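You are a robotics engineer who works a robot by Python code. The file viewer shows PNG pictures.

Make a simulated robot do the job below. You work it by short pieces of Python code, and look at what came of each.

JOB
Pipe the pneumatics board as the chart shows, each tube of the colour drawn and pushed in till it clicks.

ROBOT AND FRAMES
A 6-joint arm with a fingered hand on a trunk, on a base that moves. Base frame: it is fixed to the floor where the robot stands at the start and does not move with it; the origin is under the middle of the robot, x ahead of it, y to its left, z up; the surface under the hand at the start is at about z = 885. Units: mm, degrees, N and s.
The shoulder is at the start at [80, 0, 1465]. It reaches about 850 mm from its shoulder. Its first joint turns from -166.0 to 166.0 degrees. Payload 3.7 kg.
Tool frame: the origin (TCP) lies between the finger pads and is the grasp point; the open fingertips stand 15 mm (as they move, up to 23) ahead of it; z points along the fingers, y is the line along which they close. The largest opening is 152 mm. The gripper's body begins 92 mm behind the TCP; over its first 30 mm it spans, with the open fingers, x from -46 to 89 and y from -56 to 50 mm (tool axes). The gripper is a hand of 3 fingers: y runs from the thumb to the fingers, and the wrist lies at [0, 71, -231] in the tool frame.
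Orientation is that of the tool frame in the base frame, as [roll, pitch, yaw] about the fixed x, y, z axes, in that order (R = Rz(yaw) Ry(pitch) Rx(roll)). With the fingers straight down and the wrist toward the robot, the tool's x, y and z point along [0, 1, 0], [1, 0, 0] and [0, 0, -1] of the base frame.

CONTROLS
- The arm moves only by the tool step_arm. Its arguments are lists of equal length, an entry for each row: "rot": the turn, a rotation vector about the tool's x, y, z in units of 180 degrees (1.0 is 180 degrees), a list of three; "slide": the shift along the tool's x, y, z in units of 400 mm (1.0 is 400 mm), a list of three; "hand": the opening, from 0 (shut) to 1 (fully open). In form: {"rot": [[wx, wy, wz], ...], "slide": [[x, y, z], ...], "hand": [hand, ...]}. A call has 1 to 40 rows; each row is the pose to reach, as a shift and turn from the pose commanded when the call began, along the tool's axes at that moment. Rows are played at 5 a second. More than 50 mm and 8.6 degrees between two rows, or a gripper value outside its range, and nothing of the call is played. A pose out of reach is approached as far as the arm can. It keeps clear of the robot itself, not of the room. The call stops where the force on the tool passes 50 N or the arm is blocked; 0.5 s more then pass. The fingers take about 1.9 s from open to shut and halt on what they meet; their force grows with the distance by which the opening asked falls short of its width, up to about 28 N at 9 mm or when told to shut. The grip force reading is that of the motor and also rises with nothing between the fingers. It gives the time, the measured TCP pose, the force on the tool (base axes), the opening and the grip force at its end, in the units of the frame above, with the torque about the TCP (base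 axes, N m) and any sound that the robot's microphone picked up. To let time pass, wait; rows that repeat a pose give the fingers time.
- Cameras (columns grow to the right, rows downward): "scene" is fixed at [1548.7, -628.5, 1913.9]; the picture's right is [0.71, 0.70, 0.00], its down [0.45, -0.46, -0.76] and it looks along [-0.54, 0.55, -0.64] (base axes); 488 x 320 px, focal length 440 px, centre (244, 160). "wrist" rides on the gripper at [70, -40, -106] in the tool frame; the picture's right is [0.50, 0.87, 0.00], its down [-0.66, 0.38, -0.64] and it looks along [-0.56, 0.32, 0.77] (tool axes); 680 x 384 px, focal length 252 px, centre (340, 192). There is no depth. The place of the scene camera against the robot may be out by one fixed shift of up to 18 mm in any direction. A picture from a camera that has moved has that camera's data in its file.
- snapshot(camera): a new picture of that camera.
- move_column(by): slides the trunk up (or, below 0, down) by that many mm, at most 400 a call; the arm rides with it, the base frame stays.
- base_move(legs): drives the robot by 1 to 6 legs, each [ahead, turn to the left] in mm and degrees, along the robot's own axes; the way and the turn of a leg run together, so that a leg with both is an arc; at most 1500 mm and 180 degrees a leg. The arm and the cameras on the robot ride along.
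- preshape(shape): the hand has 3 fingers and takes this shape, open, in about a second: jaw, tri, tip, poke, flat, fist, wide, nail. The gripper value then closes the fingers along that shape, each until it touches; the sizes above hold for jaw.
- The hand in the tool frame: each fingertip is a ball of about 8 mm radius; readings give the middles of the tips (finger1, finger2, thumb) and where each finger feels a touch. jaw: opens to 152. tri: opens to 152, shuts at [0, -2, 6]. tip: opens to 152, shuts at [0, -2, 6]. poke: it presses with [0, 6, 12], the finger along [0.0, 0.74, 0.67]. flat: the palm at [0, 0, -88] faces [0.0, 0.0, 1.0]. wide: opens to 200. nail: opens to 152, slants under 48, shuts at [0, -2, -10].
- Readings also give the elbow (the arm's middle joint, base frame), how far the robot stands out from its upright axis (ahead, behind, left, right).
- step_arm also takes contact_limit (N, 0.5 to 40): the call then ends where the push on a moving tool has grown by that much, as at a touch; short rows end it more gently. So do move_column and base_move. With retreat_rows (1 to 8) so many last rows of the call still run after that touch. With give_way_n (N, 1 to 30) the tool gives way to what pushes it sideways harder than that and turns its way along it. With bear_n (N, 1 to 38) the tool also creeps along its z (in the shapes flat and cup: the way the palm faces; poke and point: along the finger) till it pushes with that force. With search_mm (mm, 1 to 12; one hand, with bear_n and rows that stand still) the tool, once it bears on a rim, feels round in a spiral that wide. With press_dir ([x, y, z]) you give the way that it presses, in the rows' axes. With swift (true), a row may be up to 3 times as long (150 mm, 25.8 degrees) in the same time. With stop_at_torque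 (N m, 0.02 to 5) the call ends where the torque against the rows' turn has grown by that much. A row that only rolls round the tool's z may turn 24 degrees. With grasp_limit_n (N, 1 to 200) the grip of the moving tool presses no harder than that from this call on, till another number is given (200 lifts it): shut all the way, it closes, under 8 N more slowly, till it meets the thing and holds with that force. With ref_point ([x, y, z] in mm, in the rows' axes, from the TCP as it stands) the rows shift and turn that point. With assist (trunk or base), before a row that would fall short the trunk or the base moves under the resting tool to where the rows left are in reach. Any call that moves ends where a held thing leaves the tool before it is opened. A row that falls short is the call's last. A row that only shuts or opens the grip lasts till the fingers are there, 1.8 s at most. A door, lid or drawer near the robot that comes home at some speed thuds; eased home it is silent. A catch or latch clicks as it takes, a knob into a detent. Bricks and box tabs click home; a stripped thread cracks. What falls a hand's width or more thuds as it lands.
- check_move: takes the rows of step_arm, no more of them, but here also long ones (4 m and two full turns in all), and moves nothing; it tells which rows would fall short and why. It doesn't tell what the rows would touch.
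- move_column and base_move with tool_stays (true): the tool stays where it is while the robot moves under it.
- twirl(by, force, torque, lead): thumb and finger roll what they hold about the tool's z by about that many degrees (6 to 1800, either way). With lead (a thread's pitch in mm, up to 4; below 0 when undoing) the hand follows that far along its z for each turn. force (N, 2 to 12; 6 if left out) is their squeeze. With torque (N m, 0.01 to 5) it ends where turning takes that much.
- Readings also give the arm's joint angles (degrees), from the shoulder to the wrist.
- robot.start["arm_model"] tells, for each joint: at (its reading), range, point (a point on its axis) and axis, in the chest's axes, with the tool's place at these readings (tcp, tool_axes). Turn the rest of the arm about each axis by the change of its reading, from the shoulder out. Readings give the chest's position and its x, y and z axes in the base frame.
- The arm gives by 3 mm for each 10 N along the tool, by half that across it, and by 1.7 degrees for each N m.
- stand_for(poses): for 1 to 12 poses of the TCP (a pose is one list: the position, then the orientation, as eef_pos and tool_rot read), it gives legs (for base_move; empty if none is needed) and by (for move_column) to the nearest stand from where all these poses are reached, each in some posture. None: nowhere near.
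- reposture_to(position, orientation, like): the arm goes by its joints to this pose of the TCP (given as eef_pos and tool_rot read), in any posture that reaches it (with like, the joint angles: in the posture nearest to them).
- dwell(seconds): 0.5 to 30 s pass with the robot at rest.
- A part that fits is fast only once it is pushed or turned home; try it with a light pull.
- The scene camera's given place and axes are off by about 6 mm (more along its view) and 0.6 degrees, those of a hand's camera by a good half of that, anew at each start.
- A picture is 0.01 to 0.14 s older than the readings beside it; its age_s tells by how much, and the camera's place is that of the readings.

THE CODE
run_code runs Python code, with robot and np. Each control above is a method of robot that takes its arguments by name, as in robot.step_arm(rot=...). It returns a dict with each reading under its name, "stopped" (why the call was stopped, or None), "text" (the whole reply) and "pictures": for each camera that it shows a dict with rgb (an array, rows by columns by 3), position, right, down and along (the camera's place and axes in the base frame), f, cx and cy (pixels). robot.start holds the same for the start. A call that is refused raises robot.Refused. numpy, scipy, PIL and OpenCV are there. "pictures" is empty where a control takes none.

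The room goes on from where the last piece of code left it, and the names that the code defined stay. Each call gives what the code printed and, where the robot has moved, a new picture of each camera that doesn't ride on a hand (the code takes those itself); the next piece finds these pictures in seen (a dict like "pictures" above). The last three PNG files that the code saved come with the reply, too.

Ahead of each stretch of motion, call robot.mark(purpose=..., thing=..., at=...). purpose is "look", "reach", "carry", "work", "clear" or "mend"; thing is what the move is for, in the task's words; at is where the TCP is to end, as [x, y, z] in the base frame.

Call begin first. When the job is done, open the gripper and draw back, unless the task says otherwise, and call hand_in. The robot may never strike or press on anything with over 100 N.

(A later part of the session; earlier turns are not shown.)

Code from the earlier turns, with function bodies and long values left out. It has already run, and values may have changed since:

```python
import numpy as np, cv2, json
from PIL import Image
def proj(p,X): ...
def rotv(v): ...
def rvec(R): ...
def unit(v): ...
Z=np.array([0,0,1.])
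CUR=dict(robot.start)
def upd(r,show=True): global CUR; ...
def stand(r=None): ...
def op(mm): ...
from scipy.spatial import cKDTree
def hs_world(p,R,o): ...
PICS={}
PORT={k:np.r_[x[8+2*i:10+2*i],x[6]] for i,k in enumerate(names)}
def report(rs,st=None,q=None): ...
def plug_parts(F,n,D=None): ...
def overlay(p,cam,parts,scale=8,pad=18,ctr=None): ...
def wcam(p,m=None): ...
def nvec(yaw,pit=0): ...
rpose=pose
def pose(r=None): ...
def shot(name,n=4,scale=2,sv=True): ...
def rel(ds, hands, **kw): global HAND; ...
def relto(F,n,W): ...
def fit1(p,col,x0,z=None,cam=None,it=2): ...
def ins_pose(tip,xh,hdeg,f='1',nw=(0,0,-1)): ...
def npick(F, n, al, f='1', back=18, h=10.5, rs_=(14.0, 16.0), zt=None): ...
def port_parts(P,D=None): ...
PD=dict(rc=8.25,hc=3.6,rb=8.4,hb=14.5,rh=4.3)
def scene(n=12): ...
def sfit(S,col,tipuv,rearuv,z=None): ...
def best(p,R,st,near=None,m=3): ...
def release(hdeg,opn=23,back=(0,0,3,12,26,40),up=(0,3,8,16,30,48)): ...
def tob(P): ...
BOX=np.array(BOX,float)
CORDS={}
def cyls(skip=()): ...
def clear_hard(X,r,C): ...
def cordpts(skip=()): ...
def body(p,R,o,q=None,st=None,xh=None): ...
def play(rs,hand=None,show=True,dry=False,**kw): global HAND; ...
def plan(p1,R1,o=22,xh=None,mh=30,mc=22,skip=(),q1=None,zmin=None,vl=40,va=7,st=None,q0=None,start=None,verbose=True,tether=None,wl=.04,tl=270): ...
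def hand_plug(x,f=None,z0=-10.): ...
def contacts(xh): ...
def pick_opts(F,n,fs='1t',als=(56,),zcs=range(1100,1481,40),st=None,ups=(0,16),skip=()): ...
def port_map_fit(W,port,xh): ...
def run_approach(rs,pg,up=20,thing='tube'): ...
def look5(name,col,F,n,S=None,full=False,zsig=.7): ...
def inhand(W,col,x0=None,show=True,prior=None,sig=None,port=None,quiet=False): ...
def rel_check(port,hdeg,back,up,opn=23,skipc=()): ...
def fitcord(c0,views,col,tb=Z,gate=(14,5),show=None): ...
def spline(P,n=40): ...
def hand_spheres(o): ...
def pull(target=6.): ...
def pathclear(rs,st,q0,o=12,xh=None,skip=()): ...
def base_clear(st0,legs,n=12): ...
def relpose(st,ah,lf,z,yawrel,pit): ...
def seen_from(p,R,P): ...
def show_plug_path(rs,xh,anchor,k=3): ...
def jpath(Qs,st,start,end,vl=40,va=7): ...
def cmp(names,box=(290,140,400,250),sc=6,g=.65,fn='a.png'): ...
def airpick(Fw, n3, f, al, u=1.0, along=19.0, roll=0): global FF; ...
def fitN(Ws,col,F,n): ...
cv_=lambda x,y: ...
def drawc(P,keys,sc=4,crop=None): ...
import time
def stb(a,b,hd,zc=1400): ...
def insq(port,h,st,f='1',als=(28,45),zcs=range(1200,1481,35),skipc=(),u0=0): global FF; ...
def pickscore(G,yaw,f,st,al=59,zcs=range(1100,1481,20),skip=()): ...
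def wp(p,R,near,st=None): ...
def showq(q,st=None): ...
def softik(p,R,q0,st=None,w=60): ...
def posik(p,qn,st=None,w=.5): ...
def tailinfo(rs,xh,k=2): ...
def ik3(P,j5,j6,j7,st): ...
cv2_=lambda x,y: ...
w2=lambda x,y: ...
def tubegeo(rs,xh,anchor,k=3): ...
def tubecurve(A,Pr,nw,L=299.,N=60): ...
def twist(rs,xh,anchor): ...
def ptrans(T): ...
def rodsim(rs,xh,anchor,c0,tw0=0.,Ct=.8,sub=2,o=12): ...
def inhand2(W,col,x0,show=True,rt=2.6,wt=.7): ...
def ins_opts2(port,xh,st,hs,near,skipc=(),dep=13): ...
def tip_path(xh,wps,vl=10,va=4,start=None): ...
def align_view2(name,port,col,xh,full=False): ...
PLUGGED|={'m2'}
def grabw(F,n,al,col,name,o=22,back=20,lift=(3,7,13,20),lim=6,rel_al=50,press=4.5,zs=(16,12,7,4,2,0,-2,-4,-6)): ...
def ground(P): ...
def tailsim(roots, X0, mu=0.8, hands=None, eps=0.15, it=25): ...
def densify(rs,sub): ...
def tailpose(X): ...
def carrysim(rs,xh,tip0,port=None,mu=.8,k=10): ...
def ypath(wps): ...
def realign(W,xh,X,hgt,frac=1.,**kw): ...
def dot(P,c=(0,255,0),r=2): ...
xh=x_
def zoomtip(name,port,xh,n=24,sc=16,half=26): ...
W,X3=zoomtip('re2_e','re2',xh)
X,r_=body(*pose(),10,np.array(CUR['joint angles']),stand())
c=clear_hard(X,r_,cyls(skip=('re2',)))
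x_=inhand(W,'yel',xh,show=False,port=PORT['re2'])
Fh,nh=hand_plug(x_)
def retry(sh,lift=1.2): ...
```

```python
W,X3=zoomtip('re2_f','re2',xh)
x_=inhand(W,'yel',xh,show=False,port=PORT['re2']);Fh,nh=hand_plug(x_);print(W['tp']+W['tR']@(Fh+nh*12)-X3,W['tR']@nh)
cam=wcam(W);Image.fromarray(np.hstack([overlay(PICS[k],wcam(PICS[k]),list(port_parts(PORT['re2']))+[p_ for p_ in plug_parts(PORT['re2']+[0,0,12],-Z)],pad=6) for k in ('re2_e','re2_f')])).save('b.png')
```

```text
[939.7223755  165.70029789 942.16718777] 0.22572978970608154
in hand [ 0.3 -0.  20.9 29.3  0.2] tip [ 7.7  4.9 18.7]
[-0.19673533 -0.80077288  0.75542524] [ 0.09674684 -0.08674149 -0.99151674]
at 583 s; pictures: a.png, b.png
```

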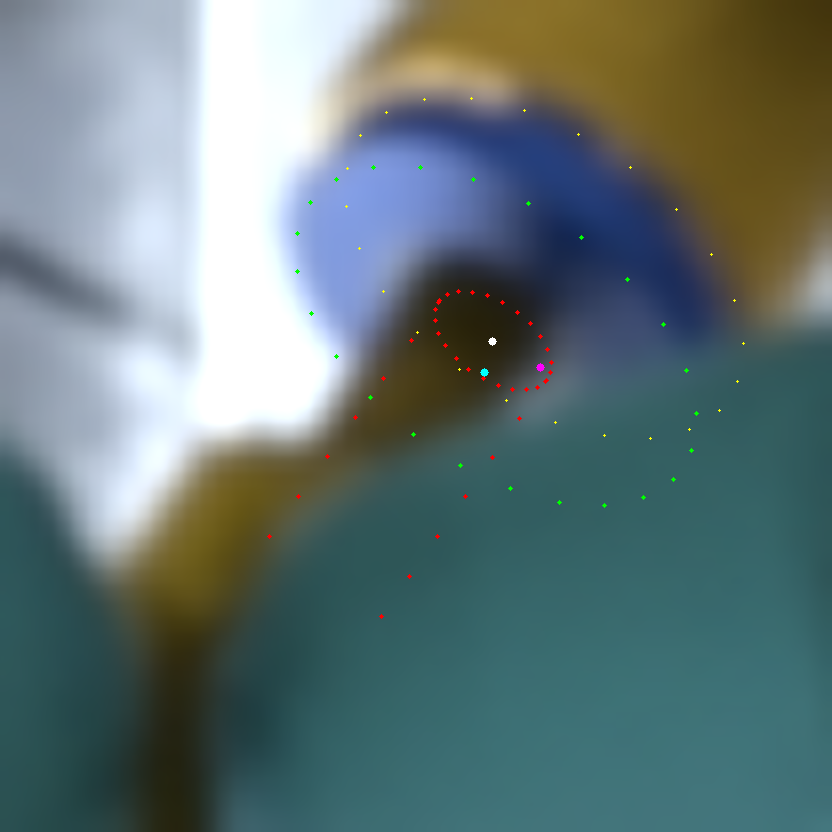

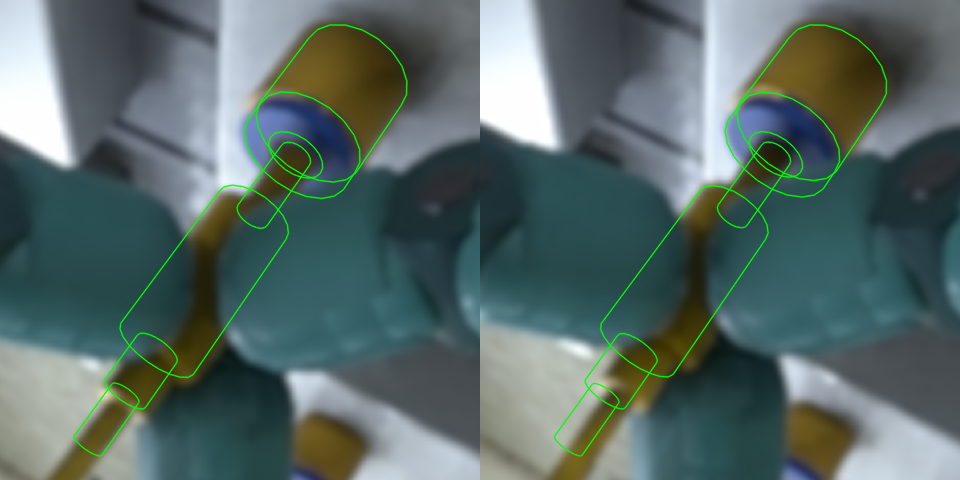

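```python
xh=x_.copy();xh[0]=0.;xh[4]=-.8;Fh,nh=hand_plug(xh);p0,R0=pose();t_=Fh+nh*12;nw=R0@nh;ax=np.cross(nw,-Z);R1=rotv(unit(ax)*np.arcsin(np.linalg.norm(ax)))@R0
tip=p0+R0@t_;sh=np.array([0,.7,0]);Rm=rotv(rvec(R1@R0.T)*.5)@R0
rs=[(tip+[0,0,1.]-R0@t_,R0),(tip+sh*.5+[0,0,1.2]-Rm@t_,Rm),(tip+sh+[0,0,1.2]-R1@t_,R1),(tip+sh+[0,0,1.2]-R1@t_,R1)]+[(tip+sh-[0,0,z]-R1@t_,R1) for z in (1,3,5,7,9)]
z0=rs[2][0][2]-1.2;pathclear(rs,stand(),CUR['joint angles'],10)
r=play(rs,0,contact_limit=5);print('depth',z0-pose()[0][2],z0-rpose(CUR)[0][2])
W,X3=zoomtip('re2_g','re2',xh)
x_=inhand(W,'yel',xh,show=False,port=PORT['re2']);Fh,nh=hand_plug(x_);print(W['tp']+W['tR']@(Fh+nh*12)-X3,W['tR']@nh)
```

```text
hard [15, 17, 18, 18, 17, 15, 13, 11, 10]
 cord [31, 27, 24, 24, 24, 24, 24, 24, 24]
 J4 67.0 75.0 J6 -88.0 -87.0 J7 140.0 143.0 err 0.0 rows 9
rows 9 err 0.0 margin 27.0 J4min 67.0 |J6|min 87.0 dq 4 elbow z 1101 chart 145 qend [ -9.  32.   0.  73.  56. -87. 141.]
t 585.6 p [938.6, 166.0, 958.7] rot [-164.7, 25.6, 164.7] F [0.9, -1.7, 2.6] op 10.2 gf 20.1 stop stopped in row 9: the force on the tool changed by as much as was asked; the commanded pose now lies on the row's line, as far along as the tool got
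   q [-9.6, 33.2, 0.0, 72.9, 56.3, -86.5, 141.4] base [1422.7, 450.0, -173.4] zc 1370.4 tips [[5.7, 3.8, -15.2], [-11.7, 7.2, -10.8], [0.0, -13.8, -10.4]] {'touch': [[-0.6, 1.7, -8.5], [-8.9, 1.4, -6.6], [-3.7, -8.2, -7.6]], "joints allow a turn about the tool's z of": [20.0, -70.0], 'stops so far': 1, 'stopped in row 9': "the force on the tool changed by as much as was asked; the commanded pose now lies on the row's line, as far along as the tool got"}
depth 5.021979244615977 4.970595577569611
[939.64123973 165.88354489 942.74151786] 0.30488099514976236
in hand [ 0.1 -0.1 20.8 28.  -0.1] tip [ 7.2  4.2 19. ]
[ 1.12651981 -0.86883585 -4.68251113] [ 0.02485402 -0.01199503 -0.99961428]
at 586 s; pictures: scene, a.png
```

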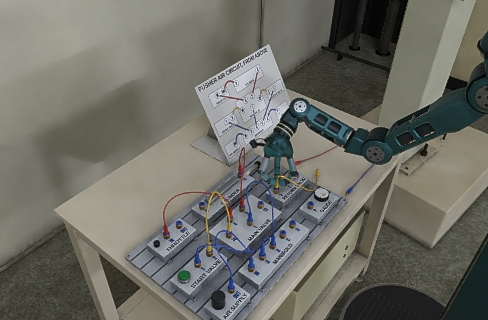

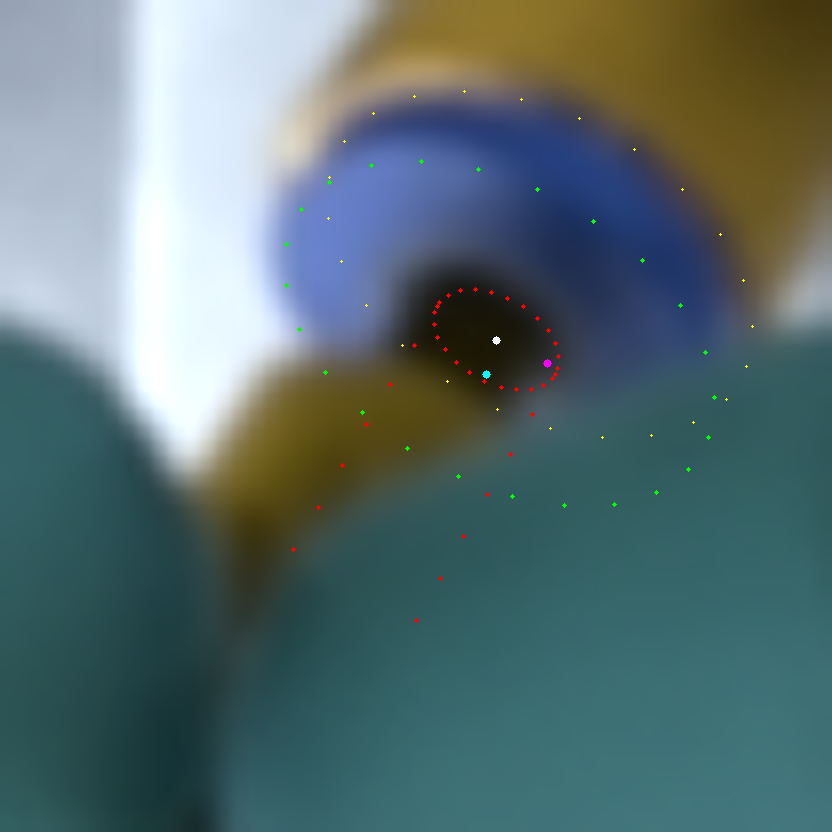

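```python
z0=pose()[0][2];zs=[2,4,6,8,10,12,13.5];r=rel([[0,0,-z] for z in zs],[0]*len(zs),contact_limit=20)
print('further',z0-rpose(CUR)[0][2],r.get('heard'))
if 'snap' in str(r.get('heard')): print(pull())
```

```text
t 587.5 p [936.6, 165.4, 951.2] rot [-165.0, 25.2, 164.7] F [0.9, 1.4, 11.9] op 11.0 gf 20.3 stop None
   q [-9.8, 33.3, 0.0, 71.1, 56.1, -85.4, 139.9] base [1422.7, 450.0, -173.4] zc 1371.7 tips [[6.1, 3.4, -13.9], [-11.7, 7.2, -10.8], [0.0, -13.8, -10.4]] {'touch': [[-0.6, 1.2, -8.0], [-9.3, 1.4, -5.8], [-4.1, -8.3, -7.1]], "joints allow a turn about the tool's z of": [30.0, -60.0], 'heard': 'snap', 'stops so far': 1}
further 7.448616332953634 snap
t 588.6 p [936.7, 165.5, 951.7] rot [-165.3, 25.4, 164.6] F [-2.0, 1.1, -1.9] op 10.0 gf 20.0 stop None
   q [-9.9, 33.1, 0.0, 71.9, 55.8, -85.9, 140.6] base [1422.6, 450.0, -173.4] zc 1370.7 tips [[7.9, 4.9, -11.5], [-11.7, 7.2, -10.8], [0.0, -13.8, -10.4]] {'touch': [[1.7, 2.2, -3.6], [-8.7, 0.7, -6.2], [-4.1, -7.4, -8.7]], "joints allow a turn about the tool's z of": [30.0, -60.0], 'stops so far': 1}
t 589.9 p [936.7, 165.9, 954.1] rot [-165.3, 25.4, 164.6] F [-0.5, 0.9, -7.4] op 9.2 gf 20.1 stop None
   q [-9.8, 33.2, 0.0, 72.3, 55.8, -86.1, 140.9] base [1422.7, 450.0, -173.4] zc 1369.9 tips [[8.4, 3.5, -11.2], [-11.7, 7.2, -10.8], [0.0, -13.8, -10.4]] {'mean force': [0.01, 1.51, -8.1], 'touch': [[2.1, 2.1, -3.8], [-9.7, 0.4, -6.9], [-2.8, -7.5, -8.8]], "joints allow a turn about the tool's z of": [30.0, -60.0], 'stops so far': 1}
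  pull holds 8.1 N
True
at 590 s; pictures: scene
```

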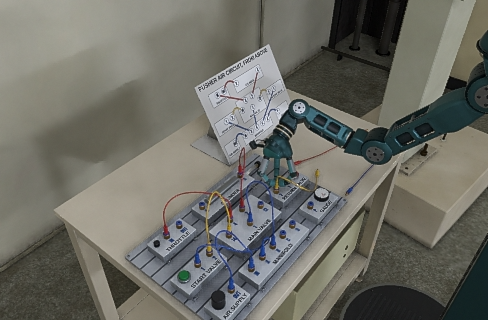

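```python
bk,up=(0,0,4,14,28,42,56),(0,3,8,16,28,46,70)
for h_ in (313,300): rel_check('re2',h_,bk,up,opn=22)
r=release(303,22,bk,up);PLUGGED|={'re2'}
W=shot('re2_h',8,sv=False);Image.fromarray(cv2.resize(W['rgb'],None,fx=2,fy=2,interpolation=cv2.INTER_CUBIC)).save('a.png')
S=scene(16);Image.fromarray(cv2.resize(S['rgb'][60:260,160:440],None,fx=4,fy=4,interpolation=cv2.INTER_CUBIC)).save('b.png')
```

```text
[(0, 0, 12, 11, 23, 31), (0, 3, 13, 11, 22, 31), (4, 8, 17, 11, 25, 31), (14, 16, 24, 10, 32, 31), (28, 28, 37, 9, 45, 7), (42, 46, 56, 9, 37, 5), (56, 70, 81, 11, 36, 5)]
rows 7 err 0.0 margin 20.0 J4min 72.0 |J6|min 86.0 dq 3 elbow z 1102 chart 149 qend [ -4.  41.   0.  73.  58. -95. 145.]
[(0, 0, 12, 11, 23, 31), (0, 3, 13, 11, 22, 31), (4, 8, 16, 11, 25, 31), (14, 16, 22, 10, 34, 31), (28, 28, 34, 9, 48, 31), (42, 46, 53, 9, 46, 5), (56, 70, 75, 11, 48, 5)]
rows 7 err 0.0 margin 18.0 J4min 73.0 |J6|min 86.0 dq 3 elbow z 1102 chart 150 qend [ -3.  39.   0.  77.  58. -97. 146.]
t 592.2 p [908.7, 213.3, 1024.0] rot [-165.3, 25.4, 164.5] F [-0.2, -0.1, 1.1] op 22.0 gf 0.0 stop None
   q [-3.6, 39.7, 0.0, 75.4, 58.1, -96.2, 145.9] base [1422.7, 450.0, -173.4] zc 1370.2 tips [[17.0, 9.2, -10.0], [-16.6, 9.5, -9.9], [-0.1, -19.3, -10.1]] {"joints allow a turn about the tool's z of": [20.0, -40.0], 'stops so far': 1}
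at 592 s; pictures: scene, a.png, b.png
```

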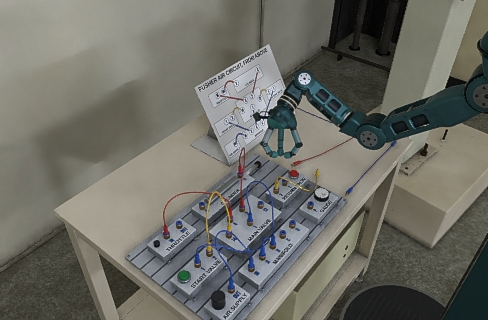

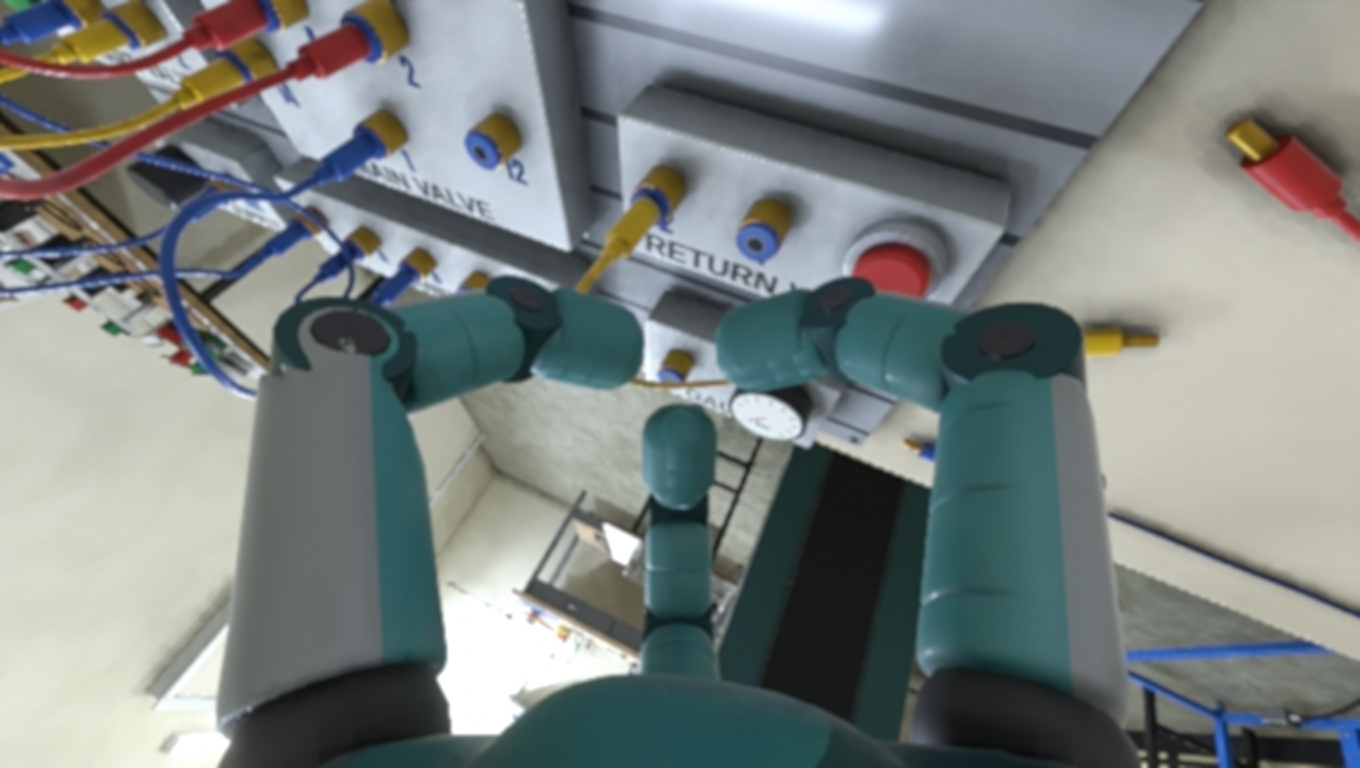

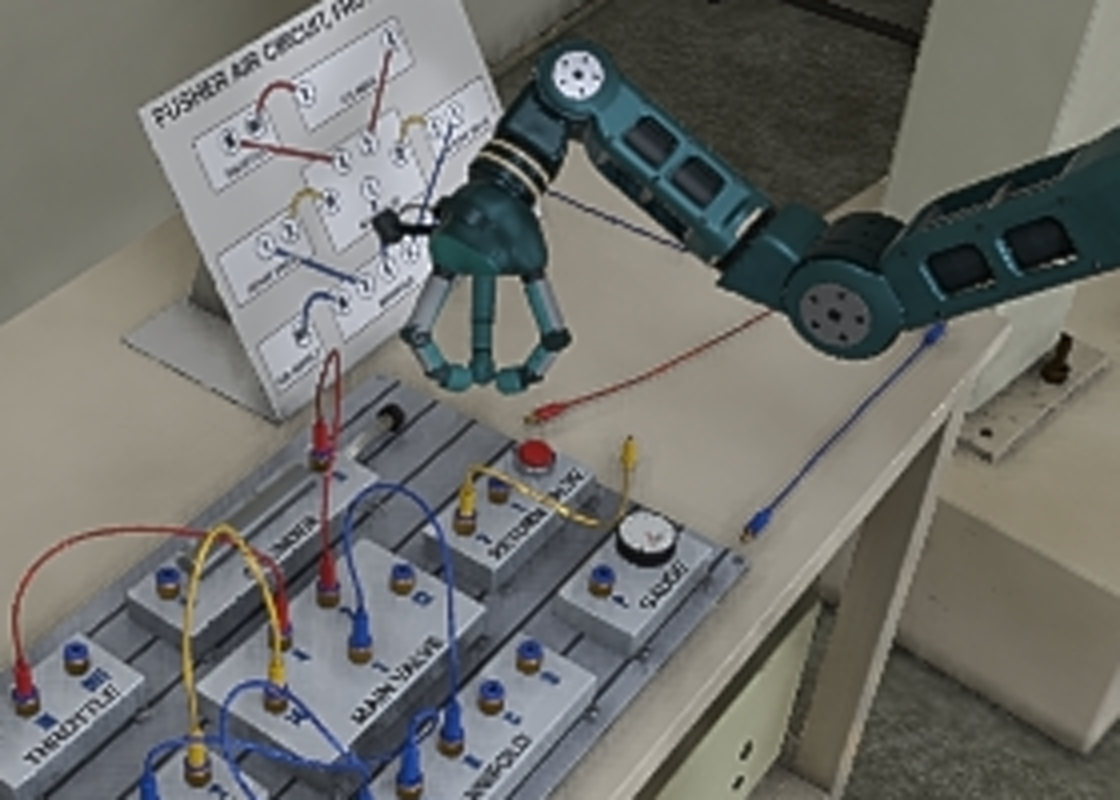

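```python
x=sfit(S,'yel',cv2_(630,436),cv2_(628,472));print(x)
x5=fitN([W,S],'yel',np.r_[x[:2],889.5],nvec(x[2]));print(x5.round(1));G=x5[:3]-nvec(x5[3],x5[4])*19.5;print(G,tob(G))
c0=spline(np.array([PORT['re2']+[0,0,31],[948,166,997],[990,185,985],[1020,240,935],[1005,310,900],x5[:3]-nvec(x5[3],x5[4])*31]))
CORDS['Y2']=fitcord(c0,[W,S],'yel',tb=-nvec(x5[3],x5[4]));print(CORDS['Y2'][::4].round().tolist())
Image.fromarray(np.vstack([cv2.resize(drawc(S,['Y2'],6,(255,150,345,215)),(680,490)),drawc(W,['Y2'],1)])).save('b.png')
F=np.r_[x5[:2],889.3];n=nvec(x5[3]);pick_opts(F,n,'1',als=(59,),zcs=range(1290,1451,40),skip=())
```

```text
[949.60496148 375.86481864 123.65099221]
[952.5 372.  888.7 122.5  -3. ]
[962.97148049 355.55791542 889.75580158] [ 24.13408825 344.72974956]
[[939.0, 166.0, 974.0], [944.0, 161.0, 980.0], [959.0, 157.0, 982.0], [979.0, 166.0, 976.0], [997.0, 192.0, 964.0], [1007.0, 231.0, 947.0], [1006.0, 278.0, 929.0], [995.0, 322.0, 911.0], [976.0, 354.0, 898.0], [964.0, 361.0, 891.0]]
1 59 1290 [-16, 9, 0, 122, -1, -97, 130] fing -9.0 body 23.0 arm 87.0 cord 0.0
1 59 1330 [-16, 6, 0, 116, -1, -88, 130] fing -9.0 body 23.0 arm 114.0 cord 0.0
1 59 1370 [-16, 4, 0, 110, -1, -79, 130] fing -9.0 body 23.0 arm 123.0 cord 0.0
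1 59 1410 [-16, 2, 0, 103, -1, -70, 130] fing -9.0 body 23.0 arm 133.0 cord 0.0
1 59 1450 [-16, 2, 0, 95, -1, -62, 130] fing -9.0 body 23.0 arm 141.0 cord 0.0
at 592 s; pictures: a.png, b.png
```

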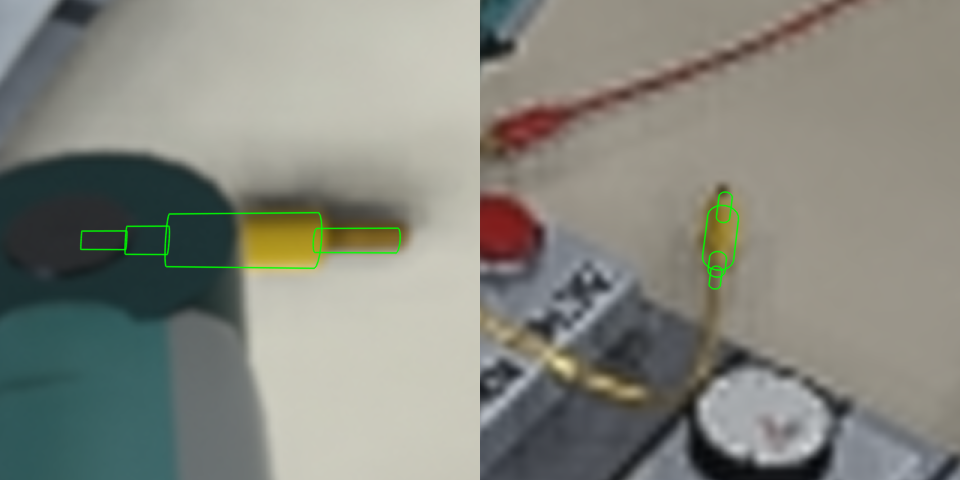

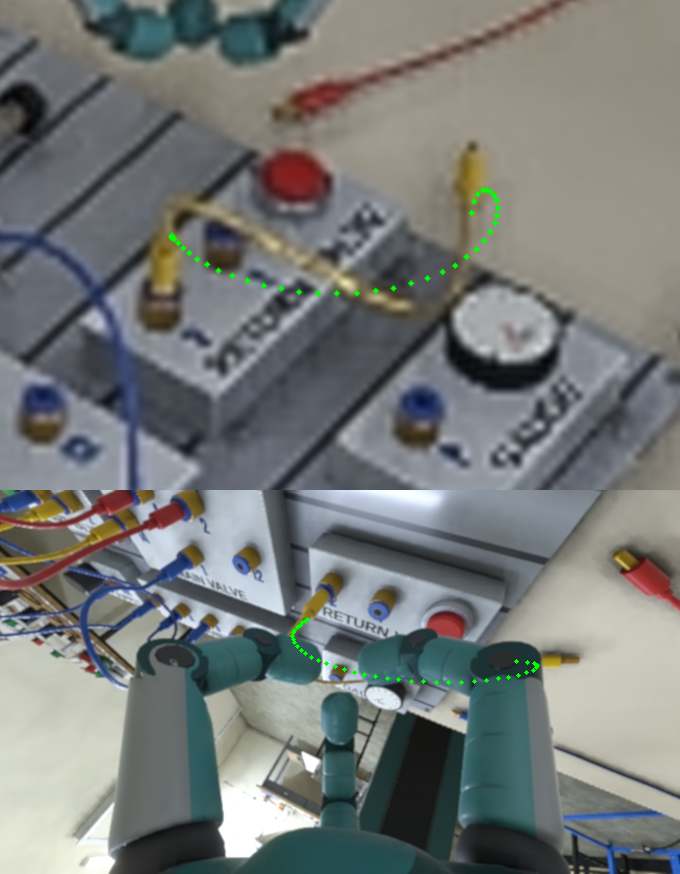

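```python
CORDS['Y2']=c0
def plateclear(F,yaw,al,f,o,back=20):
    p_,R_=npick(F,nvec(yaw),al,f,rs_=(14,14),back=back);p_=p_+[0,0,.5];X,r_=hs_world(p_,R_,o);Bq=np.c_[tob(X),X[:,2]]
    d=np.maximum(BOX[None,1:,0]-Bq[:,None],Bq[:,None]-BOX[None,1:,1]);db=np.linalg.norm(np.maximum(d,0),axis=2)+np.minimum(d.max(2),0);c=db.min(1)-r_
    return round(c.min(),1),int(c.argmin())
for f in '1t':
  for al in (59,64,68):
    print(f,al,[(yw,plateclear(F,yw,al,f,22),plateclear(F,yw,al,f,18)[0]) for yw in (122,114,108,102)])
print(hand_spheres(22)[:27].round(1).tolist())
```

```text
1 59 [(122, (np.float64(-9.2), 6), np.float64(-8.5)), (114, (np.float64(-6.4), 6), np.float64(-5.7)), (108, (np.float64(-3.3), 6), np.float64(-2.7)), (102, (np.float64(0.7), 6), np.float64(1.1))]
1 64 [(122, (np.float64(-6.2), 5), np.float64(-5.3)), (114, (np.float64(-2.6), 6), np.float64(-2.0)), (108, (np.float64(0.3), 6), np.float64(0.9)), (102, (np.float64(4.0), 6), np.float64(4.6))]
1 68 [(122, (np.float64(-4.8), 5), np.float64(-3.8)), (114, (np.float64(-0.9), 5), np.float64(-0.0)), (108, (np.float64(2.9), 5), np.float64(3.7)), (102, (np.float64(7.2), 6), np.float64(7.7))]
t 59 [(122, (np.float64(-9.2), 24), np.float64(-8.5)), (114, (np.float64(-6.4), 24), np.float64(-5.7)), (108, (np.float64(-3.3), 24), np.float64(-2.7)), (102, (np.float64(0.7), 24), np.float64(1.1))]
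t 64 [(122, (np.float64(-6.2), 23), np.float64(-5.3)), (114, (np.float64(-2.6), 24), np.float64(-2.0)), (108, (np.float64(0.3), 24), np.float64(0.9)), (102, (np.float64(4.0), 24), np.float64(4.6))]
t 68 [(122, (np.float64(-4.8), 23), np.float64(-3.8)), (114, (np.float64(-0.9), 23), np.float64(-0.0)), (108, (np.float64(2.9), 23), np.float64(3.7)), (102, (np.float64(7.2), 24), np.float64(7.7))]
[[0.0, -19.0, -10.0, 7.5], [0.0, -30.0, -13.5, 8.5], [0.0, -41.0, -17.0, 9.5], [0.0, -47.6, -26.7, 10.0], [0.0, -54.3, -36.3, 10.5], [0.0, -60.9, -46.0, 11.0], [0.0, -55.7, -57.5, 11.2], [0.0, -50.4, -69.0, 11.5], [0.0, -45.2, -80.5, 11.8], [16.5, 9.5, -10.0, 7.5], [26.0, 15.0, -13.5, 8.5], [35.5, 20.5, -17.0, 9.5], [41.3, 23.8, -26.7, 10.0], [47.0, 27.1, -36.3, 10.5], [52.7, 30.4, -46.0, 11.0], [48.2, 27.8, -57.5, 11.2], [43.7, 25.2, -69.0, 11.5], [39.2, 22.6, -80.5, 11.8], [-16.5, 9.5, -10.0, 7.5], [-26.0, 15.0, -13.5, 8.5], [-35.5, 20.5, -17.0, 9.5], [-41.3, 23.8, -26.7, 10.0], [-47.0, 27.1, -36.3, 10.5], [-52.7, 30.4, -46.0, 11.0], [-48.2, 27.8, -57.5, 11.2], [-43.7, 25.2, -69.0, 11.5], [-39.2, 22.6, -80.5, 11.8]]
at 592 s; pictures: none, as the robot has not moved
```

```python
n=nvec(118);print([plateclear(F,118,59,'1',o,5) for o in (22,12)],plateclear(F+nvec(96)*25,118,59,'1',22,20))
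pg,Rg=npick(F,n,59,'1',rs_=(14,14),back=5)
q0=np.array(CUR['joint angles'],float);q1=best(pg+[0,0,22],Rg,stand(),near=q0)
rs=plan(pg+[0,0,22],Rg,q1=q1,mh=30,mc=30,vl=40,va=8);Q=pathclear(rs,stand(),q0,22);report(rs)
```

```text
[(np.float64(5.2), 4), (np.float64(7.5), 6)] (np.float64(10.8), 5)
cost 2.6 q1 [-14.   6.   0. 112.  -3. -84. 133.] rows 10
 p [[906, 207, 1024], [905, 226, 1003], [901, 251, 985], [897, 280, 972], [896, 310, 961], [901, 338, 952], [911, 360, 943], [927, 374, 930], [950, 377, 911]]
 hard [72, 65, 54, 46, 36, 32, 38, 40, 39, 37, 26, 10] cord [42, 49, 60, 73, 89, 97, 82, 68, 56, 45, 36, 29] tether 0
 hard [69, 54, 45, 35, 37, 42, 41, 31, 17, 11]
 cord [51, 64, 80, 100, 88, 70, 54, 39, 32, 29]
 J4 79.0 112.0 J6 -97.0 -84.0 J7 133.0 146.0 err 0.0 rows 10
rows 10 err 0.0 margin 18.0 J4min 79.0 |J6|min 84.0 dq 8 elbow z 1035 chart 163 qend [-14.   6.   0. 112.  -3. -84. 133.]
at 592 s; pictures: none, as the robot has not moved
```

```python
run_approach(rs,pg,22,'free end of the yellow tube')
W,x5=look5('Y2t1','yel',x5[:3],nvec(x5[3],x5[4]),full=True,zsig=.7)
print(tob(x5[:3]-nvec(x5[3])*19.5))
```

```text
rows 10 err 0.0 margin 18.0 J4min 79.0 |J6|min 84.0 dq 8 elbow z 1035 chart 163 qend [-14.   6.   0. 112.  -3. -84. 133.]
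t 594.6 p [950.6, 378.1, 909.8] rot [163.4, -26.8, 152.2] F [0.2, -0.5, 0.2] op 22.1 gf 0.2 stop None
   q [-14.9, 6.3, 0.0, 111.4, -2.9, -82.8, 132.8] base [1422.7, 450.0, -173.4] zc 1370.2 tips [[17.0, 9.2, -10.0], [-16.6, 9.5, -9.9], [-0.1, -19.3, -10.1]] {"joints allow a turn about the tool's z of": [30.0, -50.0], 'stops so far': 1}
 plug [950.4 371.3 890.3 128.8   2.7]
tips (along,left,up) [[16.3, -4.3, 37.8], [-11.2, -16.4, 22.7], [-5.2, 16.2, 22.9]]
[ 23.87422249 345.2964959 ]
at 595 s; pictures: scene, a.png
```

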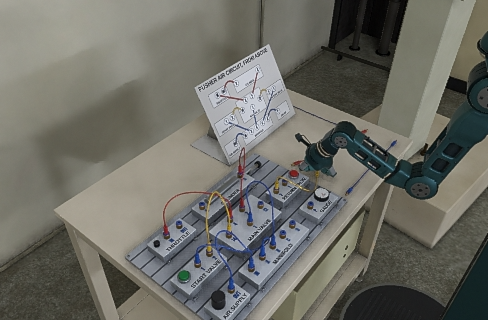

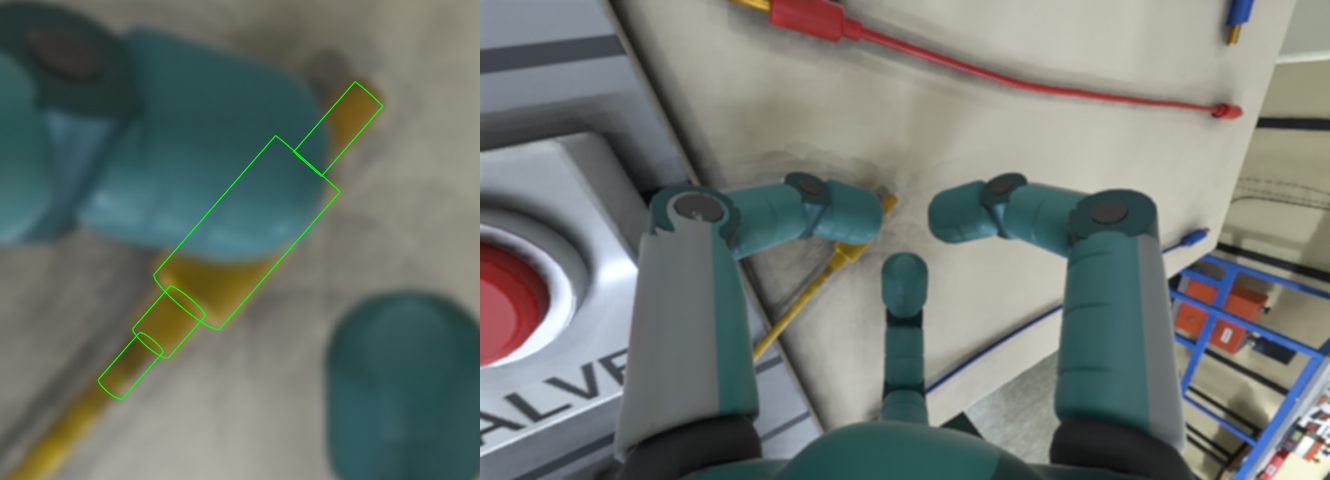

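```python
Gp=np.r_[x5[:2],889.3]-nvec(x5[3])*5.5;F1=Gp+n*5;print(plateclear(F1,118,59,'1',22,5))
p1,R1=npick(F1,n,59,'1',rs_=(14,14),back=5)
r=play([(p1+[0,0,z],R1) for z in (16,12,7,4,2,0,-2,-4,-6)],op(22),contact_limit=5,show=True);print(pose()[0]-p1)
assert r['stopped'] and (pose()[0]-p1)[2]<3.5
robot.mark(purpose='work',thing='free end of the yellow tube',at=(p1+nvec(93)*27).tolist())
r=rel([[0,0,-1.5],[0,0,-2],[0,0,-2]],[op(16),op(9),op(9)],grasp_limit_n=7)
m=nvec(93)
r=rel([[0,0,3.5],m*8+[0,0,4.5],m*18+[0,0,4.5],m*27+[0,0,3.5],m*27+[0,0,3],m*27+[0,0,3]],[op(9)]*4+[op(16),op(22)])
W,x5=look5('Y2t2','yel',x5[:3]+m*26,nvec(122),full=True,zsig=.7)
print(tob(x5[:3]-nvec(x5[3])*19.5))
```

```text
(np.float64(4.8), 4)
rows 9 err 0.0 margin 33.0 J4min 107.0 |J6|min 78.0 dq 1 elbow z 1033 chart 211 qend [-14.   5.   0. 107.  -3. -78. 133.]
t 596.8 p [949.5, 377.0, 892.0] rot [163.5, -26.6, 152.1] F [0.4, 0.0, -0.1] op 22.0 gf 0.0 stop stopped in row 8: the force on the tool changed by as much as was asked; the commanded pose now lies on the row's line, as far along as the tool got
   q [-14.8, 5.6, 0.0, 108.1, -2.8, -78.9, 133.0] base [1422.7, 450.0, -173.4] zc 1370.1 tips [[17.0, 9.2, -10.0], [-15.4, 8.7, -10.2], [-0.1, -19.3, -10.1]] {'touch': [None, [-39.8, 18.7, -8.0], None], "joints allow a turn about the tool's z of": [30.0, -60.0], 'stops so far': 1, 'stopped in row 8': "the force on the tool changed by as much as was asked; the commanded pose now lies on the row's line, as far along as the tool got"}
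[ 1.2481586  -0.03056022  1.34140903]
t 598.1 p [949.3, 377.4, 889.9] rot [163.4, -26.4, 152.0] F [0.8, -0.4, 3.9] op 15.3 gf 6.8 stop None
   q [-14.7, 5.6, 0.0, 107.7, -2.6, -78.7, 133.0] base [1422.7, 450.0, -173.4] zc 1370.2 tips [[8.6, 5.1, -13.5], [-12.0, 6.2, -12.1], [0.1, -15.8, -11.7]] {'touch': [None, [-8.3, -0.5, -4.1], [-3.8, -10.3, -6.3]], "joints allow a turn about the tool's z of": [30.0, -60.0], 'stops so far': 1}
t 600.2 p [949.1, 403.6, 891.7] rot [163.5, -26.4, 152.0] F [0.3, -0.3, -0.1] op 21.8 gf 0.0 stop None
   q [-10.1, 4.3, 0.0, 109.8, 0.0, -79.2, 128.6] base [1422.7, 450.0, -173.4] zc 1370.2 tips [[15.7, 8.6, -11.3], [-16.3, 8.9, -9.4], [-0.5, -19.4, -9.8]] {"joints allow a turn about the tool's z of": [30.0, -50.0], 'stops so far': 1}
 plug [947.1 399.  891.4 116.5   2.9]
tips (along,left,up) [[14.6, -2.6, 17.5], [-7.6, -19.5, 1.7], [-9.1, 12.9, 1.9]]
[ 19.54578121 371.31621624]
at 600 s; pictures: scene, a.png
```

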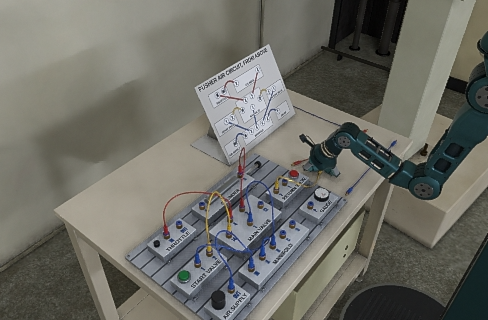

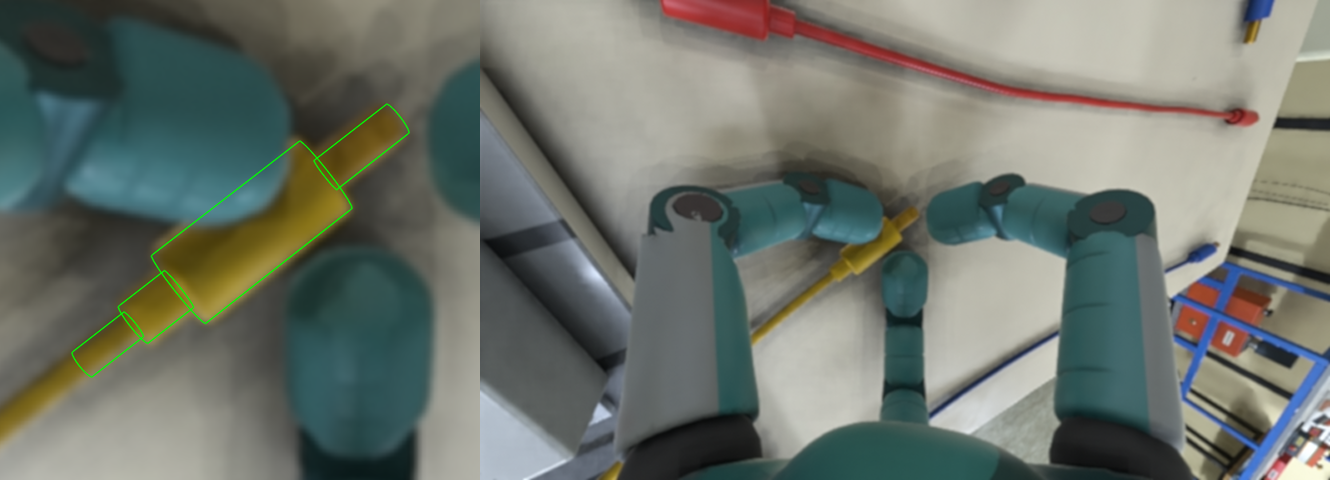

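```python
x=fit1(W,'yel',[x5[0],x5[1],x5[3]]);print(x)
F=np.r_[x[:2]*.7+x5[:2]*.3,889.3];n=nvec(116.5);print(plateclear(F,116.5,59,'1',22,19.7));relto(F,n,W)
robot.mark(purpose='reach',thing='free end of the yellow tube',at=npick(F,n,59,'1',rs_=(14,14),back=19.7)[0].tolist())
xh=grabw(F,n,59,'yel','Y2i',back=19.7,zs=(4,4,2,0,-2,-4,-6))
```

```text
[948.17789243 399.62364994 114.76916722]
(np.float64(13.2), 5)
tips (along,left,up) [[14.6, -1.7, 19.6], [-7.6, -18.6, 3.8], [-9.2, 13.8, 4.0]]
rows 7 err 0.0 margin 35.0 J4min 108.0 |J6|min 78.0 dq 0 elbow z 1032 chart 214 qend [-12.   4.   0. 108.  -3. -78. 133.]
tips (along,left,up) [[1.3, 1.0, 20.2], [-23.3, -16.0, 5.3], [-22.9, 17.8, 5.3]]
touch [None, [-35.0, -34.9, -3.9], [-35.1, 36.1, -4.2]]
  stopped in row 7:  [-0.3, -0.9, 1.9] [-0.13023104 -1.2460259   1.56685538]
t 603.9 p [952.7, 390.5, 889.4] rot [162.8, -26.1, 150.6] F [1.3, 0.0, 7.8] op 13.1 gf 6.3 stop None
   q [-13.1, 5.2, 0.0, 108.3, -2.7, -79.5, 132.9] base [1422.7, 450.0, -173.4] zc 1370.2 tips [[10.2, 6.7, -12.3], [-13.5, 6.8, -11.1], [0.4, -14.5, -10.9]] {'mean force': [1.48, -0.05, 8.81], 'touch': [[5.0, 2.8, -4.7], [-36.3, 16.1, -8.0], [-5.6, -9.2, -4.8]], "joints allow a turn about the tool's z of": [30.0, -60.0], 'stops so far': 1}
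tips (along,left,up) [[-6.6, -1.9, 16.6], [-23.6, -13.9, 5.1], [-22.3, 11.5, 5.5]]
touch [[-8.2, -1.2, 6.7], [-35.0, -33.4, -5.1], [-21.3, 3.8, -1.0]]
t 605.2 p [951.3, 391.3, 905.5] rot [162.9, -26.4, 150.7] F [0.7, -0.5, -0.2] op 12.1 gf 2.7 stop None
   q [-13.1, 5.8, 0.0, 111.5, -2.8, -83.0, 132.6] base [1422.6, 450.0, -173.4] zc 1370.7 tips [[10.8, 5.8, -10.2], [-13.2, 7.1, -9.7], [0.4, -14.5, -10.9]] {'touch': [[6.2, 3.5, -2.4], [-10.3, 1.3, -4.9], [-4.9, -9.8, -5.2]], "joints allow a turn about the tool's z of": [30.0, -50.0], 'stops so far': 1}
in hand [-0.1 -3.1 20.6 51.4  0.1] tip [14.3  8.2 12.7]
 tips(along,lat,up) [[-5.7, -0.3, 15.2], [-21.0, 12.9, 2.3], [-21.1, -12.6, 3.8]] touch [[-4.8, -0.0, 5.9], [-18.4, 6.4, -1.7], [-19.3, -5.9, -2.0]]
at 605 s; pictures: scene, a.png
```

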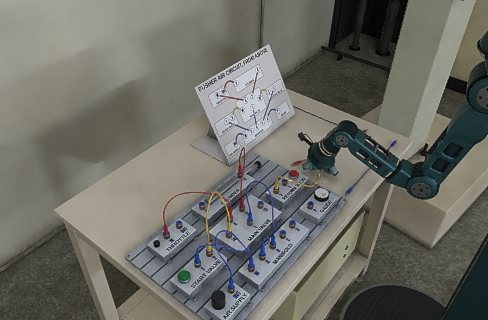

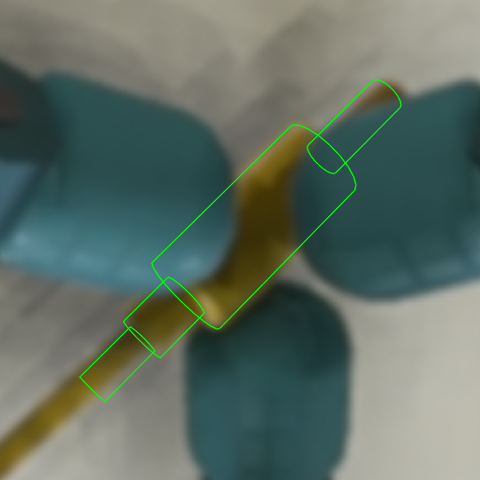

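```python
xa=xh.copy();xa[3]=43;st=stand();q0=np.array(CUR['joint angles'],float)
ins_opts2('m12',xa,st[:3]+(1420,),range(200,251,10),[-35,20,0,90,-40,-70,-100],skipc=('Y2',))
ZC=1420;sZ=st[:3]+(ZC,);dz=ZC-st[3];p0,R0=pose();p0=p0+[0,0,dz];HH=222
p1,R1=ins_pose(PORT['m12']+[0,0,24],xa,HH);q1=best(p1,R1,sZ,near=[-35,20,0,90,-40,-70,-100]);showq(q1,sZ)
Qs=[q0]
for P_,j5,j6,j7 in (((940,335,1020),-5,-90,100),((935,280,1070),-10,-88,40),((945,210,1085),-18,-80,-30),((955,140,1050),-30,-68,-75)):
    Qs.append(ik3(P_,j5,j6,j7,sZ));showq(Qs[-1],sZ)
rs=jpath(Qs+[q1],sZ,(p0,R0),(p1,R1),30,8);Q=pathclear(rs,sZ,q0,12,xh,skip=('Y2',));report(rs,sZ);tubegeo(rs,xa,'re2')
```

```text
200 [-54, 19, 0, 76, -69, -79, -60] [-83. -69.] hard 6.0 11 {'B3': (21, 7)}
210 [-51, 14, 0, 83, -65, -68, -68] [-72. -77.] hard 6.0 11 {'B3': (29, 12)}
220 [-46, 10, 0, 88, -59, -56, -77] [-61. -86.] hard 6.0 11 {'B3': (36, 17)}
230 [-41, 8, 0, 92, -49, -45, -89] [-51. -98.] hard 6.0 11 {'B3': (43, 23)}
240 [-36, 7, 0, 93, -32, -35, -108] [ -43. -115.] hard 7.0 11 {'B3': (49, 28)}
250 [-30, 8, 0, 92, -6, -29, -135] [ -39. -137.] hard 8.0 11 {}
[-46, 10, 0, 97, -53, -58, -87] [948.  84. 987.] [-0.51 -0.46 -0.73]
[-24, 4, 0, 121, -5, -90, 100] [ 940.  335. 1020.] [-0.62  0.44 -0.64]
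[-28, -4, 0, 128, -10, -88, 40] [ 935.  280. 1070.] [-0.97 -0.01 -0.26]
[-26, -5, 0, 128, -18, -80, -30] [ 945.  210. 1085.] [-0.76 -0.61 -0.23]
[-33, 2, 0, 118, -30, -68, -75] [ 955.  140. 1050.] [-0.49 -0.69 -0.53]
 hard [47, 48, 52, 57, 62, 68, 74, 78, 81, 83, 81, 79, 78, 79, 82, 85, 88, 91, 88, 83, 79, 75, 72, 71, 69, 69, 70, 71, 72, 68, 64, 55, 48, 37, 27, 23]
 cord [186, 170, 158, 149, 144, 142, 143, 147, 148, 144, 143, 143, 145, 147, 150, 148, 140, 134, 130, 126, 124, 123, 123, 122, 121, 118, 110, 102, 94, 79, 62, 46, 30, 15, 15, 16]
 J4 97.0 129.0 J6 -90.0 -58.0 J7 -87.0 130.0 err 0.0 rows 36
rows 36 err 0.0 margin 18.0 J4min 97.0 |J6|min 58.0 dq 8 elbow z 1077 chart 245 qend [-45.  10.   0.  97. -53. -58. -87.]
  rear [964, 367, 966] exit yaw 300 el 14 dist 203 anchor(z,-d,e) [-128, 110, -121] bend 36
  rear [966, 340, 999] exit yaw 320 el 4 dist 179 anchor(z,-d,e) [-82, 48, -150] bend 58
  rear [959, 326, 1027] exit yaw 339 el -7 dist 170 anchor(z,-d,e) [-44, 10, -155] bend 76
  rear [958, 316, 1044] exit yaw 0 el -15 dist 167 anchor(z,-d,e) [-11, -29, -152] bend 94
  rear [958, 302, 1057] exit yaw 22 el -17 dist 161 anchor(z,-d,e) [21, -56, -131] bend 112
  rear [949, 280, 1072] exit yaw 44 el -14 dist 151 anchor(z,-d,e) [40, -60, -107] bend 123
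  rear [945, 259, 1084] exit yaw 63 el -6 dist 144 anchor(z,-d,e) [52, -59, -86] bend 132
  rear [946, 240, 1089] exit yaw 78 el 7 dist 138 anchor(z,-d,e) [62, -56, -66] bend 142
  rear [951, 218, 1087] exit yaw 90 el 24 dist 126 anchor(z,-d,e) [65, -44, -47] bend 148
  rear [953, 182, 1078] exit yaw 101 el 41 dist 107 anchor(z,-d,e) [47, -27, -41] bend 141
  rear [948, 142, 1063] exit yaw 108 el 61 dist 93 anchor(z,-d,e) [16, -27, -45] bend 123
  rear [945, 100, 1023] exit yaw 114 el 83 dist 82 anchor(z,-d,e) [-24, -28, -55] bend 91
  rear [947, 83, 1010] exit yaw 49 el 90 dist 91 anchor(z,-d,e) [-37, -34, -67] bend 87
at 605 s; pictures: none, as the robot has not moved
```

```python
Fh,nh=hand_plug(xh);pn,Rn=pose()
c0=spline(np.array([PORT['re2']+[0,0,31],[946,166,997],[980,190,988],[1003,245,945],[992,310,918],pn+Rn@(Fh-31*nh)]))
pre=[(p0-[0,0,z],R0) for z in (dz,dz*.5,0)]
t0=time.time();o1=rodsim(pre+rs,xa,'re2',c0,sub=1);print(time.time()-t0)
print([round(o[1]) for o in o1[::2]],round(o1[-1][1]));print([round(o[2]/1000) for o in o1[::2]]);print(o1[-1][0][::2].round().tolist())
KD=cKDTree(cordpts(('Y2',)));print([round(KD.query(o[0])[0].min()) for o in o1[::2]]);print([round(o[0][:,2].min()) for o in o1[::2]])
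```

```text
22.316155910491943
[12, 17, 7, 2, 6, 14, 21, 27, 32, 38, 44, 50, 56, 69, 71, 67, 82, 103, 125, 137] 137
[3, 5, 5, 4, 4, 4, 5, 6, 7, 7, 8, 9, 9, 9, 9, 7, 6, 3, 1, 1]
[[939.0, 166.0, 974.0], [944.0, 169.0, 1003.0], [954.0, 176.0, 1030.0], [964.0, 179.0, 1058.0], [971.0, 172.0, 1086.0], [971.0, 151.0, 1106.0], [964.0, 122.0, 1110.0], [955.0, 99.0, 1095.0], [949.0, 86.0, 1069.0], [947.0, 82.0, 1039.0], [947.0, 83.0, 1009.0]]
[135, 133, 132, 129, 128, 130, 131, 132, 133, 134, 135, 135, 135, 135, 135, 123, 105, 82, 58, 37]
[911, 960, 974, 974, 974, 974, 974, 974, 974, 974, 974, 974, 974, 974, 974, 974, 974, 974, 974, 974]
at 605 s; pictures: none, as the robot has not moved
```

```python
robot.mark(purpose='carry',thing='yellow tube end to main valve port 12',at=p1.tolist())
r=rel([[0,0,4],[0,0,10]],[0,0],grasp_limit_n=13)
r=upd(robot.move_column(by=float(dz-10)));assert r['stopped'] is None and r['opening']>9.5
r=play(rs[:-3],0)
W=shot('m12_0',8,sv=False);xh=inhand(W,'yel',xa);contacts(xh)
S=scene(8);Image.fromarray(cv2.resize(S['rgb'][100:280,180:400],None,fx=5,fy=5,interpolation=cv2.INTER_CUBIC)).save('b.png')
```

```text
t 606.1 p [952.1, 390.5, 917.6] rot [163.0, -26.4, 150.7] F [-0.1, 0.7, -1.3] op 10.5 gf 9.2 stop None
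   q [-13.1, 6.5, 0.0, 113.0, -2.8, -85.2, 132.6] base [1422.7, 450.0, -173.4] zc 1370.7 tips [[6.3, 3.8, -14.5], [-13.2, 7.1, -9.7], [0.4, -14.5, -10.9]] {'touch': [[1.3, -0.6, -6.4], [-9.8, 0.1, -2.8], [-5.2, -8.7, -3.9]], "joints allow a turn about the tool's z of": [30.0, -50.0], 'stops so far': 1}
t 607.2 p [951.1, 391.9, 955.9] rot [162.9, -26.2, 150.7] F [-0.5, 0.0, 1.0] op 10.2 gf 9.6 stop None
   q [-13.1, 6.6, 0.0, 113.0, -2.9, -85.4, 132.6] base [1422.7, 450.0, -173.4] zc 1409.2 tips [[6.8, 4.1, -12.8], [-13.2, 7.1, -9.7], [0.4, -14.5, -10.9]] {'touch': [[1.3, 0.8, -6.1], [-9.5, 0.2, -4.0], [-4.9, -7.7, -4.0]], 'stops so far': 1}
rows 33 err 0.0 margin 16.0 J4min 109.0 |J6|min 64.0 dq 8 elbow z 1066 chart 245 qend [-40.   7.   0. 109. -41. -64. -86.]
t 614.4 p [948.3, 112.2, 1017.7] rot [-167.6, 47.3, 66.5] F [0.1, -0.5, 0.3] op 7.9 gf 8.4 stop None
   q [-40.2, 7.6, 0.0, 109.0, -40.9, -64.2, -86.1] base [1422.7, 450.0, -173.4] zc 1409.2 tips [[5.2, 3.0, -14.4], [-11.9, 6.5, -10.6], [0.8, -12.0, -9.6]] {'touch': [None, [-9.9, 0.9, -6.8], [-3.5, -8.0, -8.6]], "joints allow a turn about the tool's z of": [100.0, -50.0], 'stops so far': 1}
in hand [ 0.1 -3.5 21.8 40.7 -0.7] tip [10.9  5.9 17.9]
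 tips(along,lat,up) [[-16.6, -0.0, 16.2], [-22.4, 11.5, 3.8], [-20.3, -10.9, 4.5]] touch [None, [-20.2, 5.6, 0.6], [-20.7, -5.3, 2.6]]
at 614 s; pictures: scene, a.png, b.png
```

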